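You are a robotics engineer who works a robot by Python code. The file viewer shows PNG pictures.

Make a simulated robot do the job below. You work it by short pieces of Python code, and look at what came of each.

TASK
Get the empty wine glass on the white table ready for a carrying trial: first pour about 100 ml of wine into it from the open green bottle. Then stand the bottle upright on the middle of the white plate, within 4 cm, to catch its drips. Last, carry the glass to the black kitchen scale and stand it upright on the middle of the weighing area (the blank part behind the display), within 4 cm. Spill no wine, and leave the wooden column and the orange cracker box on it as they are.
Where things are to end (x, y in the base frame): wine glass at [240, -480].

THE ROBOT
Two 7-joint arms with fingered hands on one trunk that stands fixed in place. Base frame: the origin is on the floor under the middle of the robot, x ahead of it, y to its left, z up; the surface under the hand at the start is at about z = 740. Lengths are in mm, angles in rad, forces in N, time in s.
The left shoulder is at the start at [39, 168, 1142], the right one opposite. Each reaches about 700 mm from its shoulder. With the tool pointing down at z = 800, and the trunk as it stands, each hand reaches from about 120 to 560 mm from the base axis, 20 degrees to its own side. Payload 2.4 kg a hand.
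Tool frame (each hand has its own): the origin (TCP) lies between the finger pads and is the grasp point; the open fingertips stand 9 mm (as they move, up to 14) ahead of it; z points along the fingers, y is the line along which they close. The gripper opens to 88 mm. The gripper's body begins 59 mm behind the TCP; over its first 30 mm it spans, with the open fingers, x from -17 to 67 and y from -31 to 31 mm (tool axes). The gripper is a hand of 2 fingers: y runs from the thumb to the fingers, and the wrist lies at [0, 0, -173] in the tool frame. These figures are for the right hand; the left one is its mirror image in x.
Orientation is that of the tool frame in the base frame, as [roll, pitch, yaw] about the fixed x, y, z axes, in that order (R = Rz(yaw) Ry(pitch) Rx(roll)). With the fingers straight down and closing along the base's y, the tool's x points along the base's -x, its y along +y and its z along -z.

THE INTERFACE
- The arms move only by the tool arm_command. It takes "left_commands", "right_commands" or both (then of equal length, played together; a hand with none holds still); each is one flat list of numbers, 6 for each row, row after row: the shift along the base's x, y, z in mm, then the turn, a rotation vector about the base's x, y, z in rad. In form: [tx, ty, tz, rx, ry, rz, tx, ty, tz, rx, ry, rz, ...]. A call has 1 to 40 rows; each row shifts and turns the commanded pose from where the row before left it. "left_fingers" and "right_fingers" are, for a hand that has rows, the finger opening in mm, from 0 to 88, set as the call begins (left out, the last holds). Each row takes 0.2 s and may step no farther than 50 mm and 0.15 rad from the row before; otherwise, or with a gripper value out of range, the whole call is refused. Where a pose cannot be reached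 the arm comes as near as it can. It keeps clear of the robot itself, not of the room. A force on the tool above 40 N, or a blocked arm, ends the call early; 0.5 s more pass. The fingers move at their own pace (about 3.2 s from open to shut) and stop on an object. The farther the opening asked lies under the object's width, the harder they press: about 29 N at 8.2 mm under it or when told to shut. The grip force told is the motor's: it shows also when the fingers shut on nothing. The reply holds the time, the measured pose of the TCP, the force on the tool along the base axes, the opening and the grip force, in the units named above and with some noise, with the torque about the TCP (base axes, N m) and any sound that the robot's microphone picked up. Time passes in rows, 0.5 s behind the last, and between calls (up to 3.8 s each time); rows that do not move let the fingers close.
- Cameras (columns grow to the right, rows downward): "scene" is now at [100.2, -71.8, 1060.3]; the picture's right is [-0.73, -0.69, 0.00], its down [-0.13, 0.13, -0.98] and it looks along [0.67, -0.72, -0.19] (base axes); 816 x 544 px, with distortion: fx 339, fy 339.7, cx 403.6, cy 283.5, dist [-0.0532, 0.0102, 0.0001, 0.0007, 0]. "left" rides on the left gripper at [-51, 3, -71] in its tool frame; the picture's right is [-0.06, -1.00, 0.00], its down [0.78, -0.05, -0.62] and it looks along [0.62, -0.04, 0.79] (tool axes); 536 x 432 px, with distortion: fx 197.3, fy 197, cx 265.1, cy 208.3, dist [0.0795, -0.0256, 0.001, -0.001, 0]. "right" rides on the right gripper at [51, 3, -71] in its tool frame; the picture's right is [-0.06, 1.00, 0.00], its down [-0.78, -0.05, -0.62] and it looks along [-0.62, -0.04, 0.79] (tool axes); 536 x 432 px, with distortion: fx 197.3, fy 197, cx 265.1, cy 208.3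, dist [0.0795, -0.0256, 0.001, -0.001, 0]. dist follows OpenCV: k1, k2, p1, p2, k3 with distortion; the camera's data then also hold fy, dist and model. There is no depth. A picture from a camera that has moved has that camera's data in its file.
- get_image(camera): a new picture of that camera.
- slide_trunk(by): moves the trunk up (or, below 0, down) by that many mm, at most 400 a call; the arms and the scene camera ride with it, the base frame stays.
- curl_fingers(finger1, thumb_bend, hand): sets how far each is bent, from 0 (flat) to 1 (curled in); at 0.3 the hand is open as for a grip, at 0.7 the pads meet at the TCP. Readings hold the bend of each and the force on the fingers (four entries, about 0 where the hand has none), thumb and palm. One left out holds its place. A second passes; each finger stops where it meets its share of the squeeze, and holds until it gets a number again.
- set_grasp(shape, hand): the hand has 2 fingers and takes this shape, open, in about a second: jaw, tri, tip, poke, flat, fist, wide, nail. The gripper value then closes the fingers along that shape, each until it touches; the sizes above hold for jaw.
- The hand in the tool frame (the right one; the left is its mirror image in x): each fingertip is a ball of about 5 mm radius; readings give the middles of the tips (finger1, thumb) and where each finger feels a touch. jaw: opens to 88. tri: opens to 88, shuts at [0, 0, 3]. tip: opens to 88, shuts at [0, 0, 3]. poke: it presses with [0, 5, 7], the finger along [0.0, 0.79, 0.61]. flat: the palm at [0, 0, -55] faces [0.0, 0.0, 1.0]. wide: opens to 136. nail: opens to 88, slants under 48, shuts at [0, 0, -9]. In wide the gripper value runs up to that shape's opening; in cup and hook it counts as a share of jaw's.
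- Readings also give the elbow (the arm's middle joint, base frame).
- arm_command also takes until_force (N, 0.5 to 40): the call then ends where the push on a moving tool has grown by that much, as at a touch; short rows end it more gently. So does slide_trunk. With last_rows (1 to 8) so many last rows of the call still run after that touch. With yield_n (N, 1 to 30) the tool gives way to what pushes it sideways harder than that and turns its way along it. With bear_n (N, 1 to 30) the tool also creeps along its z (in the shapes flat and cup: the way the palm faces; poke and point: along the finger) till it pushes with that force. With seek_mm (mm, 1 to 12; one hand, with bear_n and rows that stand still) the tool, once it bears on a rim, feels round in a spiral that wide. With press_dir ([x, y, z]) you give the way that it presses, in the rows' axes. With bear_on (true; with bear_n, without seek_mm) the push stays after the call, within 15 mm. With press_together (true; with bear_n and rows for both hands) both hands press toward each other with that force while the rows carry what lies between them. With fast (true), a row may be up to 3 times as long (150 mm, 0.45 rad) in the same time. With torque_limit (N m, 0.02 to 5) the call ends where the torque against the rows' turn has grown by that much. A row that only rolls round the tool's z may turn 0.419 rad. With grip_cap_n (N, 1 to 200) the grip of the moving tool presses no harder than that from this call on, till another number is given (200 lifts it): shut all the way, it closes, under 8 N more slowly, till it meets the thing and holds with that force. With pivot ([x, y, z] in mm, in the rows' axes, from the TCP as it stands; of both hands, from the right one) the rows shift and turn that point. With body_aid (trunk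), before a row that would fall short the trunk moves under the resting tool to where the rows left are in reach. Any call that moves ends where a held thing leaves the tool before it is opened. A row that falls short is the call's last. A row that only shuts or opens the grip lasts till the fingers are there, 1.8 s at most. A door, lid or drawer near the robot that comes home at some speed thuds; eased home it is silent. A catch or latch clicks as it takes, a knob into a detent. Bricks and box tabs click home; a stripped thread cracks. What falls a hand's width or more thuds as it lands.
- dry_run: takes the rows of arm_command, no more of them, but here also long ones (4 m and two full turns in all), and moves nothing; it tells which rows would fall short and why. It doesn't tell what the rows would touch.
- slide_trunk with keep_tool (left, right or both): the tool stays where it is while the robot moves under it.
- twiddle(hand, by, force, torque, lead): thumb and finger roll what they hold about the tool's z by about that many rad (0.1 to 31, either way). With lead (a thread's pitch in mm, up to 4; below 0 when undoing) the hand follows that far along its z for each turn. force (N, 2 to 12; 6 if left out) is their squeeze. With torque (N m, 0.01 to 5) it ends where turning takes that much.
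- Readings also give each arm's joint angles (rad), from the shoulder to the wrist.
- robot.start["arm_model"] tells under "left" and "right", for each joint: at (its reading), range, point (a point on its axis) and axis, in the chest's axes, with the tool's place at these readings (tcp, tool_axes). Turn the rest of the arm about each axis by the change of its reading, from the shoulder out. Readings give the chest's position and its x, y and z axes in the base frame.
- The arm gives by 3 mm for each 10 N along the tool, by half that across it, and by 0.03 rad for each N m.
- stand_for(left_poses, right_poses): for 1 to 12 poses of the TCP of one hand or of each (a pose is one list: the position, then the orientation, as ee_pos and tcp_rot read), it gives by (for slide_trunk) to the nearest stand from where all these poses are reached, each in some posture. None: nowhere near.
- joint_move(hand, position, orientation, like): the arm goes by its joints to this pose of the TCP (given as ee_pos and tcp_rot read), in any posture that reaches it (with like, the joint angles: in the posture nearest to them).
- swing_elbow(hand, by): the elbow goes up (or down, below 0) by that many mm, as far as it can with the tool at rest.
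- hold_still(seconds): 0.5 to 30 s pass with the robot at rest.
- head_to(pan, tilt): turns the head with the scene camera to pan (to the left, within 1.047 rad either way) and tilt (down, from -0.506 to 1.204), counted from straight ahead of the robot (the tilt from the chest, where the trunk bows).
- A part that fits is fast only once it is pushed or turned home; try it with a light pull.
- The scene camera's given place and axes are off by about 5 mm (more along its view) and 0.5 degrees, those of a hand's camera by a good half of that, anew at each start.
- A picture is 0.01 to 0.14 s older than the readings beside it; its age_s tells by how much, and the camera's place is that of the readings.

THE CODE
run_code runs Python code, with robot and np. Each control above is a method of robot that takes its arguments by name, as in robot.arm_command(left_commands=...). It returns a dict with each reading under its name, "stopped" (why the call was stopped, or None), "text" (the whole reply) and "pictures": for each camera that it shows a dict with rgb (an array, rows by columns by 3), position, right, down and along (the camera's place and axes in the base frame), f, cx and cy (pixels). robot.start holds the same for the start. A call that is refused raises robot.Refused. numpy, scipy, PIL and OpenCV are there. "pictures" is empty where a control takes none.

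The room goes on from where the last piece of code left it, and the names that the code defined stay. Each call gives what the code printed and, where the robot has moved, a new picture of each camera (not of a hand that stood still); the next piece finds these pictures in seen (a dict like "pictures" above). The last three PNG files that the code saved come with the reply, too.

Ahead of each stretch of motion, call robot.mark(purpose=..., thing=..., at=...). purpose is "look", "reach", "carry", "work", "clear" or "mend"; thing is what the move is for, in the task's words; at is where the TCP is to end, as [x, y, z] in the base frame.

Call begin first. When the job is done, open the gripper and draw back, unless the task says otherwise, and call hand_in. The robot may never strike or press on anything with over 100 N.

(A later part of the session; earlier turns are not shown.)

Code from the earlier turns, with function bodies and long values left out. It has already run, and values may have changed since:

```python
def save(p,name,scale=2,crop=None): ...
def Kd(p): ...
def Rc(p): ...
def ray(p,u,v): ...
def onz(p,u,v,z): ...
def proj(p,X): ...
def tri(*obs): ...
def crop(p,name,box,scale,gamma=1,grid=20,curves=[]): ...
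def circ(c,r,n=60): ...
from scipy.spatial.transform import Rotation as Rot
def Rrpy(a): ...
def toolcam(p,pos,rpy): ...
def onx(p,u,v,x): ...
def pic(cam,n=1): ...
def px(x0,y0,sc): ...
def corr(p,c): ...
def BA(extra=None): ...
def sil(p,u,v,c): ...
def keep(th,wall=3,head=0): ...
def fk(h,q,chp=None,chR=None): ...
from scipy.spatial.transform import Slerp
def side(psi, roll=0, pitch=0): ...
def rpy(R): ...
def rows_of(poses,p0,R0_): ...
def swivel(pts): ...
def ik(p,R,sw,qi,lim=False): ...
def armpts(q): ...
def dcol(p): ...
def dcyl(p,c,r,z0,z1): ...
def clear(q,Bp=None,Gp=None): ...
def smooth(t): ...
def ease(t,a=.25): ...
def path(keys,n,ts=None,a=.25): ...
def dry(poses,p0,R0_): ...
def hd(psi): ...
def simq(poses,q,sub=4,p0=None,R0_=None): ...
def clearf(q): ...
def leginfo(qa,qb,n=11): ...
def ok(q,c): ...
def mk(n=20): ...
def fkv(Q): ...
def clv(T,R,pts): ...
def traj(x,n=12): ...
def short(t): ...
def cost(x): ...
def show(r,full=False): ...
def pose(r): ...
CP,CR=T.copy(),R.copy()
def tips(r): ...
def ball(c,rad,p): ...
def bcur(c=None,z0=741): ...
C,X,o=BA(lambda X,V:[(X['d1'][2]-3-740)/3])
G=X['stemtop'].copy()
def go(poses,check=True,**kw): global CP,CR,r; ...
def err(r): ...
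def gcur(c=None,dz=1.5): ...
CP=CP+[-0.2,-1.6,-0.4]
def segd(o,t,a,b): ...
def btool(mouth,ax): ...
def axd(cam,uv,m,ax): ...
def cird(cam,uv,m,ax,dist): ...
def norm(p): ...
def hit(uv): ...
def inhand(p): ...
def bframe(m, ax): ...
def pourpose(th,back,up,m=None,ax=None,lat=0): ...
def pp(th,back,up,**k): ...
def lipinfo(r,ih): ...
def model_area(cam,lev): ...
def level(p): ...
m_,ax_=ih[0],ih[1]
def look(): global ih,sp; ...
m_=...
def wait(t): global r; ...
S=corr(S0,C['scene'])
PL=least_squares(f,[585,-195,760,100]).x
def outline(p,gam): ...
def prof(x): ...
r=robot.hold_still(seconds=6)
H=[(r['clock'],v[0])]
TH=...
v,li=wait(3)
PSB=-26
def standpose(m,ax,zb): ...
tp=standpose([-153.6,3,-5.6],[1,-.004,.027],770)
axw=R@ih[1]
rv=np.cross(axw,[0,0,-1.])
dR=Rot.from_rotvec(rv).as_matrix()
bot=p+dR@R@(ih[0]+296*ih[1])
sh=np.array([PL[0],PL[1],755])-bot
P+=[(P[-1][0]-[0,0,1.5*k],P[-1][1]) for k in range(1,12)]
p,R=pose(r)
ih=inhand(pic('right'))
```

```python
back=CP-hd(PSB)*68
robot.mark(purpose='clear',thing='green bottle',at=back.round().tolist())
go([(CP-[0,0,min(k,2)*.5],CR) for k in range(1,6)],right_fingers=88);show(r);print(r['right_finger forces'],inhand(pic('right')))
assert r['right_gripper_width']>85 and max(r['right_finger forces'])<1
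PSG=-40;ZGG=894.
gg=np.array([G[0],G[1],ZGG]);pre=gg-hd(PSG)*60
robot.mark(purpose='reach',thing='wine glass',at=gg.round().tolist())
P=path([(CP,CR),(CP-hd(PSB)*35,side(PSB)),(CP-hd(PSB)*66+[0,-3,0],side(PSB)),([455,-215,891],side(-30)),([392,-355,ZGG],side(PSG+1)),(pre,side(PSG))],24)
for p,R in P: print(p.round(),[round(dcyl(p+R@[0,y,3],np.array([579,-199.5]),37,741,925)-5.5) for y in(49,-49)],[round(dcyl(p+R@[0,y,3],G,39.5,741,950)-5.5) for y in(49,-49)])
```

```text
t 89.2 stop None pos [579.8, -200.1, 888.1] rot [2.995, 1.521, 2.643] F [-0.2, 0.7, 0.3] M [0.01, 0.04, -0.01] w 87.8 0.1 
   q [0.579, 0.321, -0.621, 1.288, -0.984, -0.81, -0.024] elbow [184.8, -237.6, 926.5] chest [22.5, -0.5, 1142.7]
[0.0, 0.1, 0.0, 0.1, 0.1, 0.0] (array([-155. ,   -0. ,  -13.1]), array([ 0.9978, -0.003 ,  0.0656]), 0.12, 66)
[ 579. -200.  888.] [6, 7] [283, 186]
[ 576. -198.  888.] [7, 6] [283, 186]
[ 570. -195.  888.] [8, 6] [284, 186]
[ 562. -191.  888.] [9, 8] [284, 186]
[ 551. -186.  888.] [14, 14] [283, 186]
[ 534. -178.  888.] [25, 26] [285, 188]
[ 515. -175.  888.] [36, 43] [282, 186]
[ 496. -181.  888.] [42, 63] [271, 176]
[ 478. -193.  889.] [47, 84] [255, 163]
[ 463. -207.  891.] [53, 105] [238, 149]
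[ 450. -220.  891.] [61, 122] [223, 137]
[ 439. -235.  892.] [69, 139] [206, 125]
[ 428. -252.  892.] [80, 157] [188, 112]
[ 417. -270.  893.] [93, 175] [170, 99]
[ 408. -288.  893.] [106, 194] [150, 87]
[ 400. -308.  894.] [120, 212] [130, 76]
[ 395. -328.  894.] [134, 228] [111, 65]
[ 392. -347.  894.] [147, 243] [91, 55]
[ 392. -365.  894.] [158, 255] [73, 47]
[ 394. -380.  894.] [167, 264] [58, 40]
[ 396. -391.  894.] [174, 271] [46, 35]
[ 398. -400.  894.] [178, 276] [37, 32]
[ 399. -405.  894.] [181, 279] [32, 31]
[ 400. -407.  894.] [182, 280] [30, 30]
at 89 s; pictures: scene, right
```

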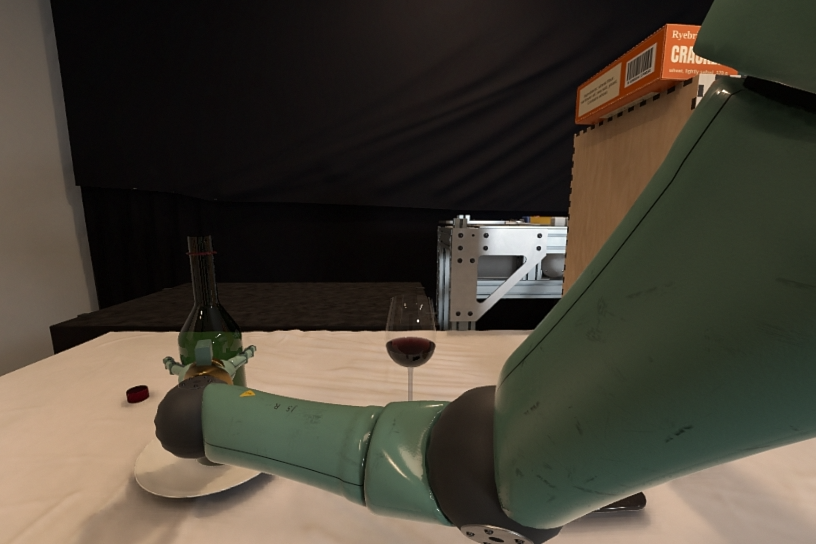

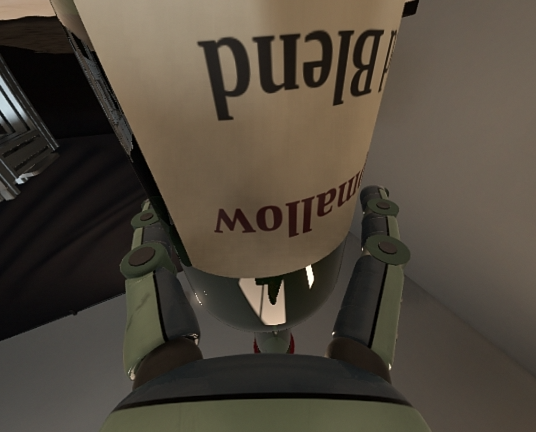

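```python
go(P);show(r);print(err(r))
S9,R9=pic('scene',2),pic('right',4);r9=r
a=corr(R9,C['right']);crop(a,'a.png',(170,0,370,260),5,gamma=.5,curves=[circ([G[0],G[1],z],rr,90) for z,rr in((800,3.5),(839,8),(871,38.5),(894,39.5),(947.5,30))])
```

```text
t 94.9 stop None pos [400.5, -407.7, 893.8] rot [-2.083, 1.569, -2.782] F [0.8, -0.1, -0.2] M [0.01, -0.01, 0.0] w 87.8 0.1 
   q [-0.112, 0.833, -0.229, 1.843, -0.92, -1.063, 0.176] elbow [30.3, -365.8, 954.6] chest [21.9, -1.5, 1143.0]
(array([ 0.7, -1. , -0.2]), array([-0.04,  0.1 , -0.05]))
at 95 s; pictures: scene, right, a.png
```

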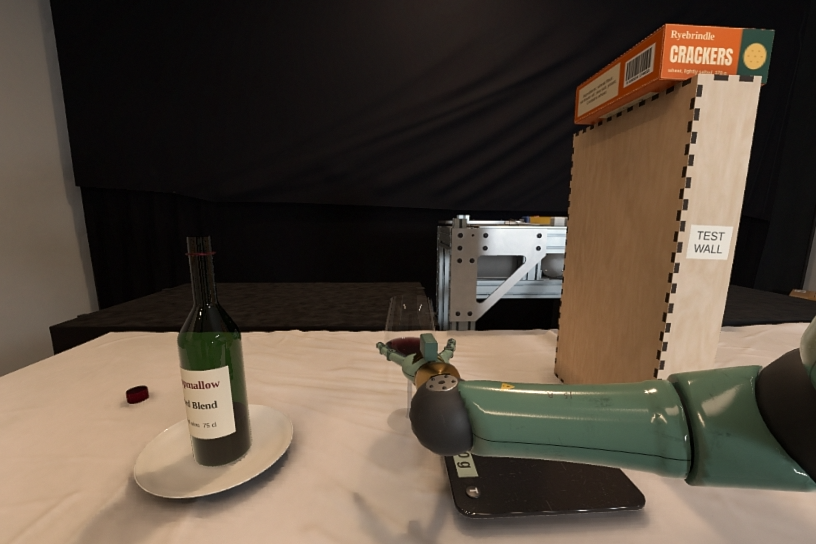

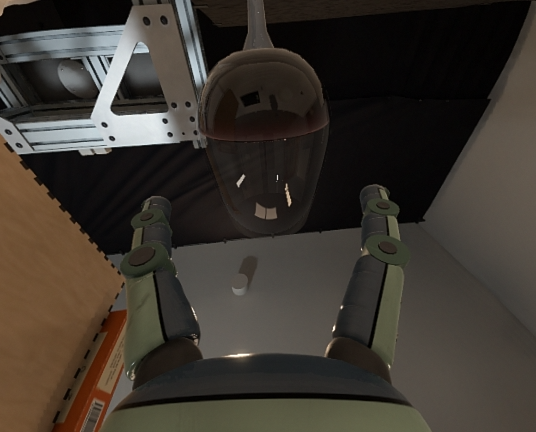

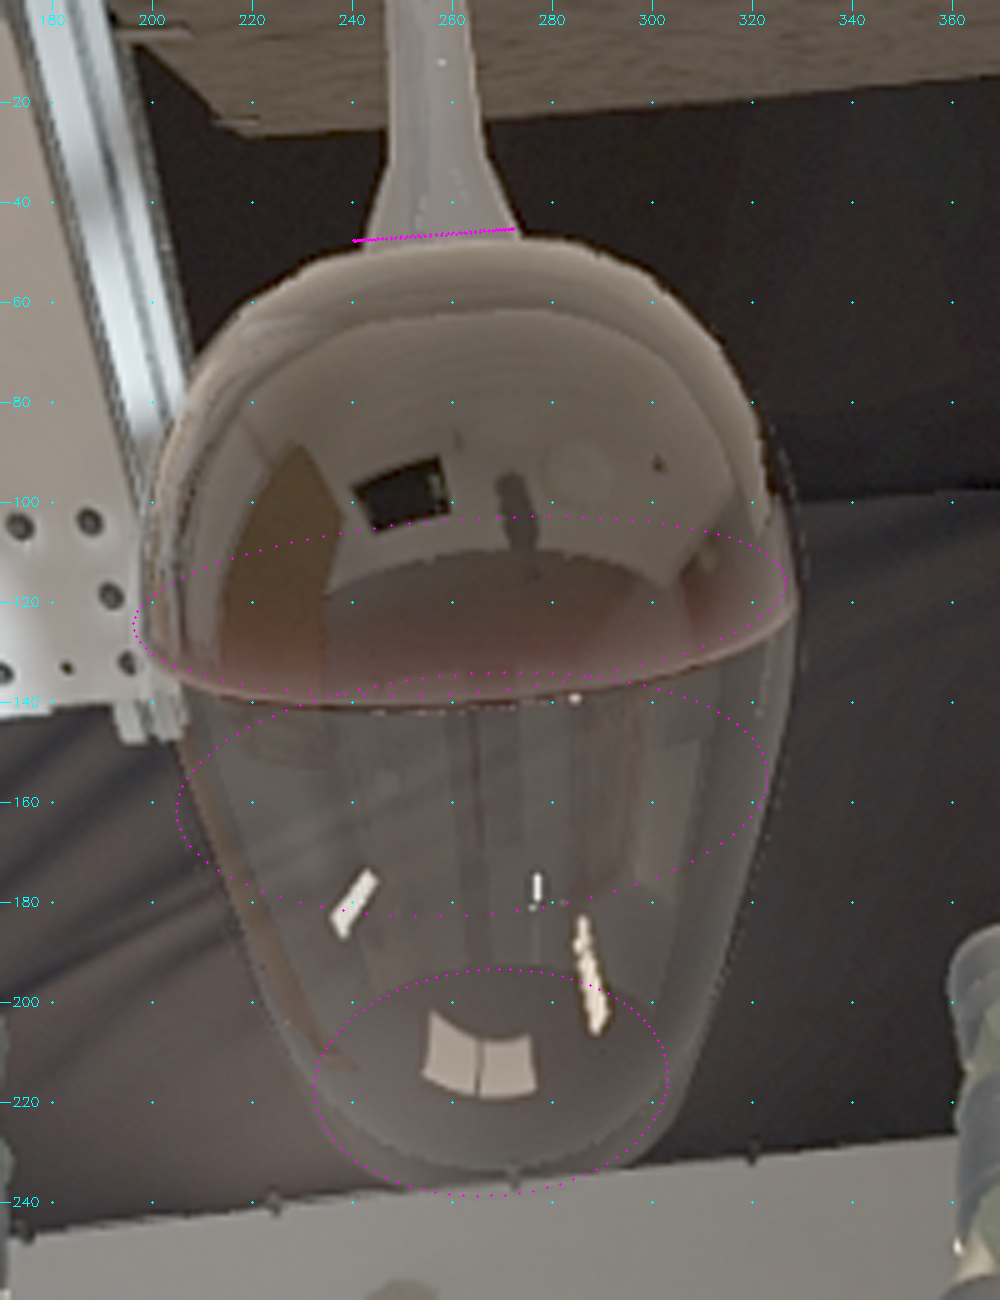

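```python
tg=gg-hd(PSG)*1.5-np.array([.5,-.8,0])
go(path([(CP,CR),(tg,side(PSG))],9));show(r);print(err(r),r['right_finger forces'])
R10=pic('right',2);r10=r
assert not r['stopped'] and max(r['right_finger forces'])<.6
go([(CP,CR)]*5,right_fingers=66,grip_cap_n=12);show(r);print(r['right_finger forces'],r.get('right_touch'),r['right_fingertips'],r['right_mean force'],r.get('sound'))
```

```text
t 97.2 stop None pos [444.4, -444.2, 892.2] rot [-2.064, 1.567, -2.765] F [0.4, 0.0, 0.5] M [0.01, 0.0, 0.01] w 87.8 0.0 
   q [0.082, 0.819, -0.255, 1.604, -0.897, -0.908, 0.199] elbow [67.8, -358.0, 953.7] chest [22.1, -1.5, 1143.0]
(array([ 0.2, -0.7, -1.8]), array([-0.08,  0.2 , -0.16])) [0.1, 0.1, 0.1, 0.0, 0.1, 0.1]
t 98.7 stop None pos [444.5, -444.2, 892.2] rot [-1.976, 1.569, -2.673] F [0.0, 0.4, 1.0] M [-0.02, 0.0, 0.01] w 76.1 12.2 
   q [0.082, 0.817, -0.255, 1.602, -0.899, -0.908, 0.199] elbow [67.8, -358.0, 953.7] chest [21.9, -1.4, 1143.0]
[11.8, 0.0, 0.1, 0.1, 12.3, 0.1] [[-0.5, 39.9, 4.1], [0.0, -40.9, -2.5]] [[-0.2, 41.6, 4.3], [-1.1, -43.0, 3.0]] [-0.63, 0.08, 0.36] None
at 99 s; pictures: scene, right
```

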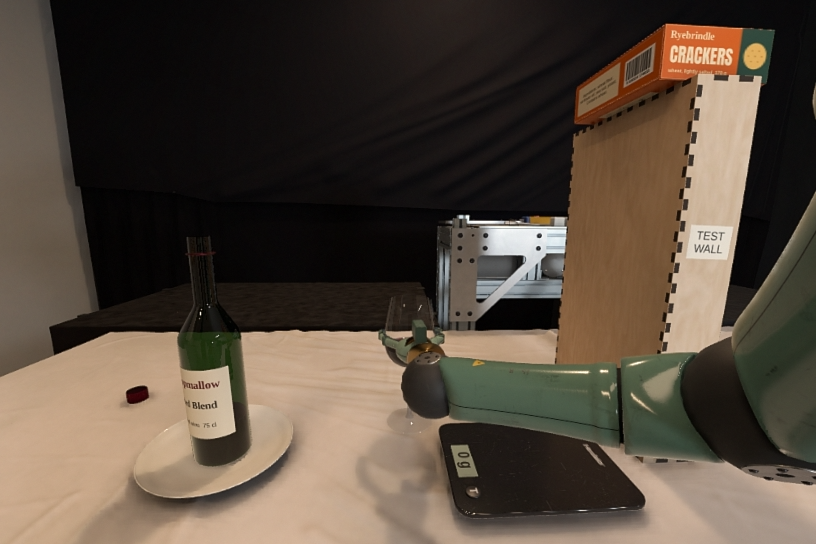

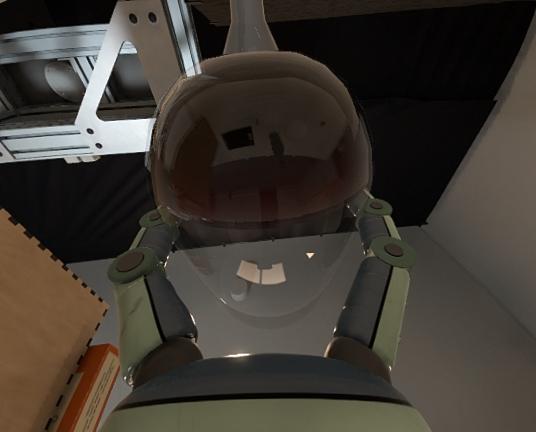

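```python
R11=seen['right']
robot.mark(purpose='carry',thing='wine glass',at=[240,-479,909])
go(path([(CP,CR),(CP+[-3,0,42],CR)],8,a=.45));show(r);print(err(r),r['right_finger forces'],r.get('right_touch'))
```

```text
t 100.5 stop None pos [442.0, -443.8, 935.4] rot [-2.263, 1.569, -2.961] F [0.4, 1.0, -2.6] M [-0.01, 0.02, -0.01] w 76.1 12.0 
   q [0.051, 0.899, -0.194, 1.758, -0.742, -0.967, 0.068] elbow [60.4, -376.8, 968.5] chest [22.4, -1.8, 1143.0]
(array([ 0.8, -0.3, -0.6]), array([-0.02,  0.1 ,  0.01])) [12.0, 0.0, 0.0, 0.0, 12.0, 0.0] [[0.5, 40.3, 3.3], [0.6, -40.4, -1.7]]
at 101 s; pictures: scene, right
```

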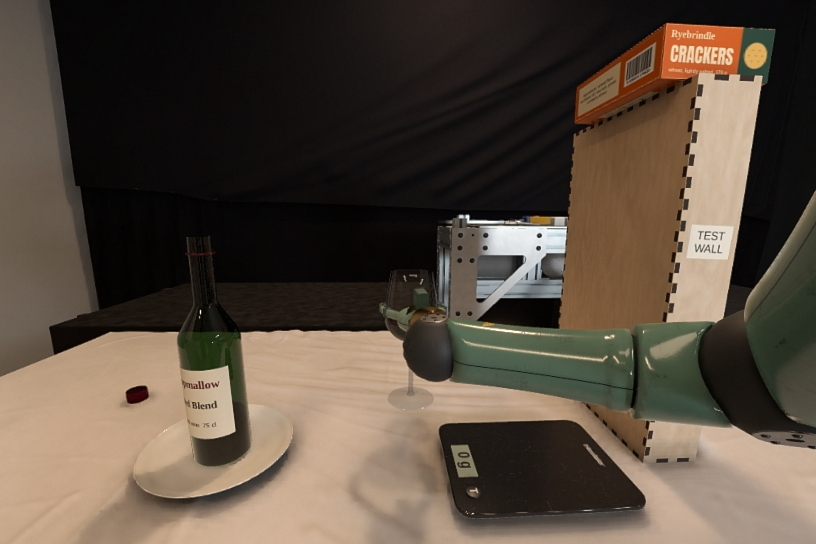

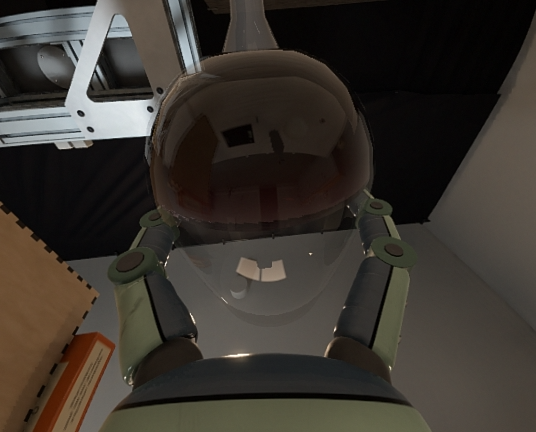

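```python
PSS=-54
ts_=np.array([240.7,-479.2,925])-hd(PSS)*1.5
go(path([(CP,CR),(CP+(ts_-CP)*[.6,.6,0],side(-48.4)),(ts_,side(PSS))],22,a=.45));show(r);print(err(r),r['right_finger forces'],r.get('right_touch'))
```

```text
t 105.1 stop None pos [240.5, -478.0, 924.1] rot [-1.338, 1.564, -2.28] F [0.4, 0.7, -2.6] M [0.02, 0.0, 0.0] w 76.0 12.1 
   q [-0.897, 0.829, 0.346, 2.173, -0.918, -1.208, 0.335] elbow [-93.3, -375.3, 1018.1] chest [23.0, -1.9, 1143.2]
(array([ 0.7, -0. , -0.9]), array([-0.3 ,  0.25,  0.03])) [12.1, 0.1, 0.1, 0.1, 12.2, 0.0] [[-0.7, 39.6, 3.8], [0.1, -39.8, -2.5]]
at 105 s; pictures: scene, right
```

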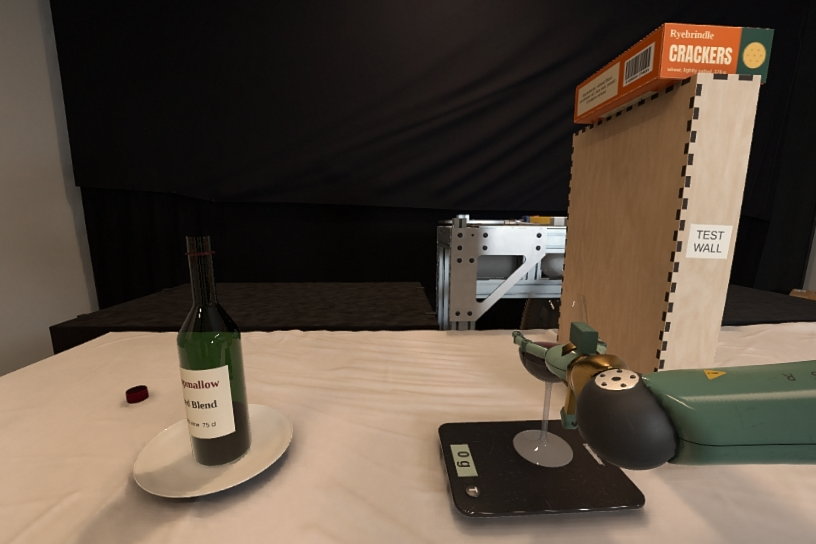

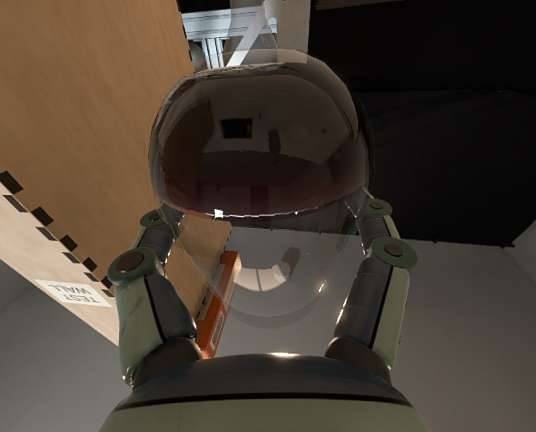

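```python
dz=np.cumsum([2,3,3,2.5,2,1.5,1,1,1,1,1])
go([(CP-[0,0,d],CR) for d in dz],until_force=2.5);show(r);print(r['right_finger forces'],r.get('sound'))
```

```text
t 107.2 stop stopped in row 8 (right hand): the force on the tool changed by as much as was asked; the commanded pose now lies on the row's line, as far along as the tool got pos [240.5, -478.0, 911.7] rot [-1.359, 1.564, -2.304] F [0.8, 0.4, -0.5] M [-0.02, -0.03, -0.03] w 75.8 11.7 
   q [-0.862, 0.819, 0.298, 2.129, -0.953, -1.199, 0.36] elbow [-91.1, -371.6, 1018.3] chest [22.9, -1.8, 1143.2]
[11.8, 0.0, 0.0, 0.1, 12.0, 0.0] None
at 107 s; pictures: scene, right
```

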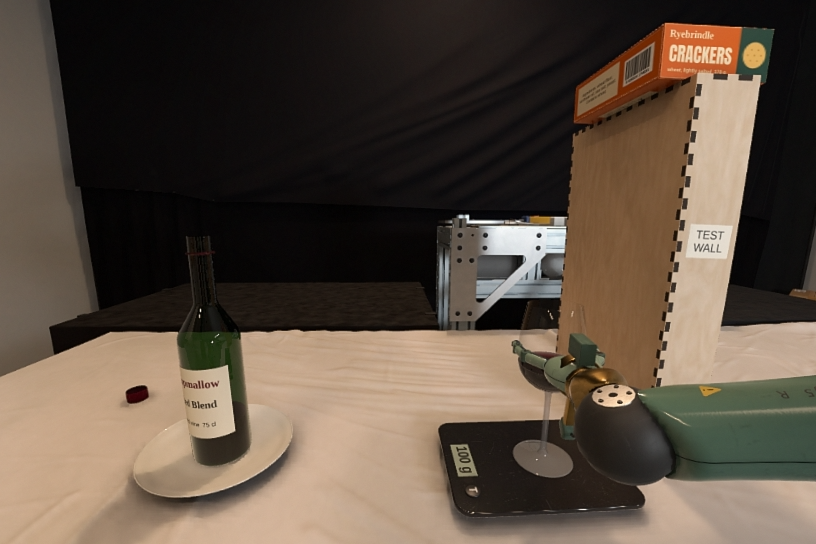

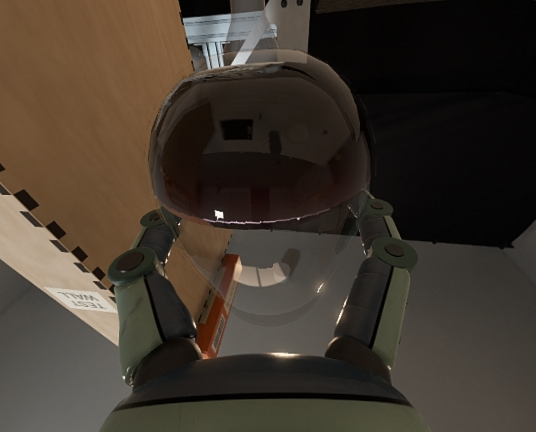

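```python
end=CP-hd(PSS)*90
robot.mark(purpose='clear',thing='wine glass',at=end.round().tolist())
print(dry(path([(CP,CR),(end,CR)],11),CP,CR))
go([(CP-[0,0,min(k,2)*.4],CR) for k in range(1,5)],right_fingers=88);show(r);print(r['right_finger forces'])
assert r['right_gripper_width']>86 and max(r['right_finger forces'])<.6
go(path([(CP,CR),(CP-hd(PSS)*90,CR)],11,a=.45));show(r,1)
```

```text
every row is in reach
t 108.8 stop None pos [240.7, -478.7, 910.6] rot [-1.298, 1.566, -2.241] F [0.3, 0.0, 0.3] M [-0.02, -0.01, -0.01] w 87.8 0.1 
   q [-0.86, 0.815, 0.295, 2.122, -0.958, -1.196, 0.367] elbow [-89.4, -371.7, 1014.3] chest [22.9, -1.5, 1143.2]
[0.1, 0.0, 0.0, 0.0, 0.0, 0.1]
clock: 111.2
left_ee_pos: [300.5, -37.7, 1206.7]
left_tcp_rot: [3.139, -0.003, -3.141]
left_ft_force: [-1.0, 0.3, 0.5]
left_moment: [0.02, 0.0, 0.0]
left_gripper_width: 87.9
left_grip_force: 0.0
left_shape: jaw
left_bend: [0.3, 0.3]
left_finger forces: [0.0, 0.1, 0.0, 0.1, 0.0, 0.1]
left_fingertips: [[-0.6, 49.4, 3.0], [-0.2, -49.7, 3.1]]
left_joint angles: [2.066, 0.152, -1.147, 1.56, -1.112, 2.023, 0.037]
left_elbow: [285.0, 182.1, 1259.4]
right_ee_pos: [188.9, -405.7, 912.5]
right_tcp_rot: [-1.26, 1.564, -2.203]
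right_ft_force: [-1.1, -0.5, -0.5]
right_moment: [-0.02, 0.02, 0.02]
right_gripper_width: 87.8
right_grip_force: 0.0
right_shape: jaw
right_bend: [0.3, 0.3]
right_finger forces: [0.0, 0.0, 0.1, 0.1, 0.1, 0.0]
right_fingertips: [[0.0, 48.3, 3.8], [-0.4, -50.0, 3.0]]
right_joint angles: [-0.988, 0.661, 0.147, 2.346, -1.194, -1.333, 0.33]
right_elbow: [-133.1, -336.9, 1013.0]
right joints allow a turn about the tool's z of: [2.967, -3.665]
trunk travel left (down, up): [-372.0, 478.0]
chest position: [21.8, -1.1, 1141.3]
chest axes: [[0.9969, 0.0001, -0.0781], [0.0, 1.0, 0.0012], [0.0781, -0.0012, 0.9969]]
head pan, tilt: [-0.815, 0.185]
at 111 s; pictures: scene, right
```

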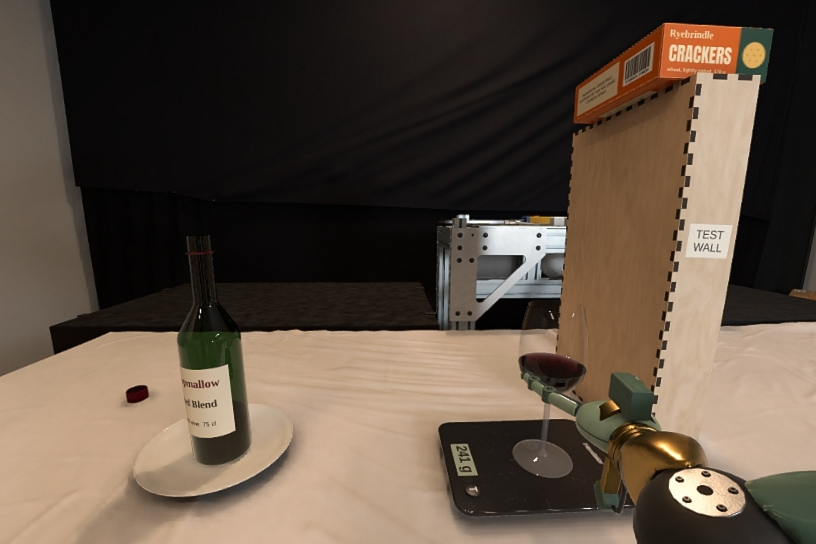

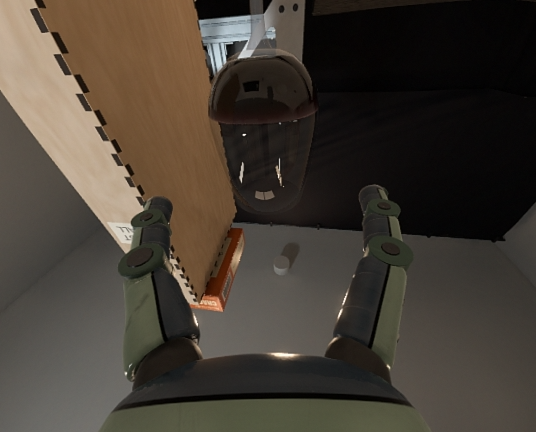

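```python
SF=corr(pic('scene',4),C['scene'])
print('glass foot',np.mean([onz(SF,*a,760.5) for a in[(512,456),(574,460),(537,439),(549,478)]],0).round(1))
print('bottle ring',sil(SF,201.3,253.3,np.array([PL[0],PL[1]])),PL.round(1))
crop(SF,'a.png',(110,220,660,544),2.6,gamma=.8,grid=0,curves=[circ([240,-480,760],37),circ([PL[0],PL[1],748],36),circ(PL[:3],PL[3])])
print('box corner',onz(S,666,23,1285).round(),onz(SF,665,23.5,1285).round())
```

```text
glass foot [ 238.3 -475.6  760.5]
bottle ring (4.0, 1022.0) [ 578.6 -197.8  761.4   99.9]
box corner [ 174. -573. 1285.] [ 173. -575. 1285.]
at 111 s; pictures: a.png
```

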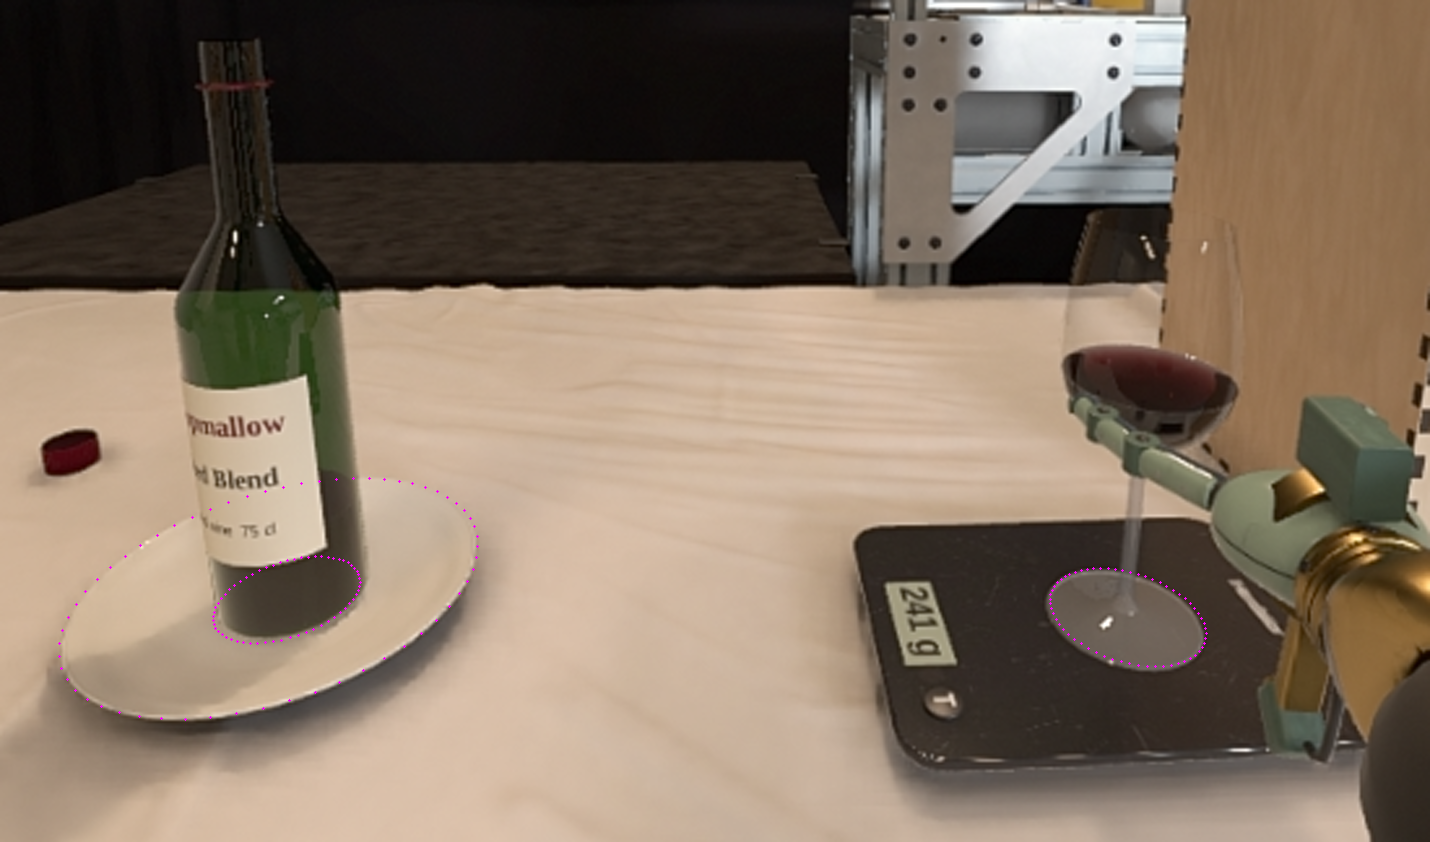

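Request:
hand_in()

```text
Handed in.
```

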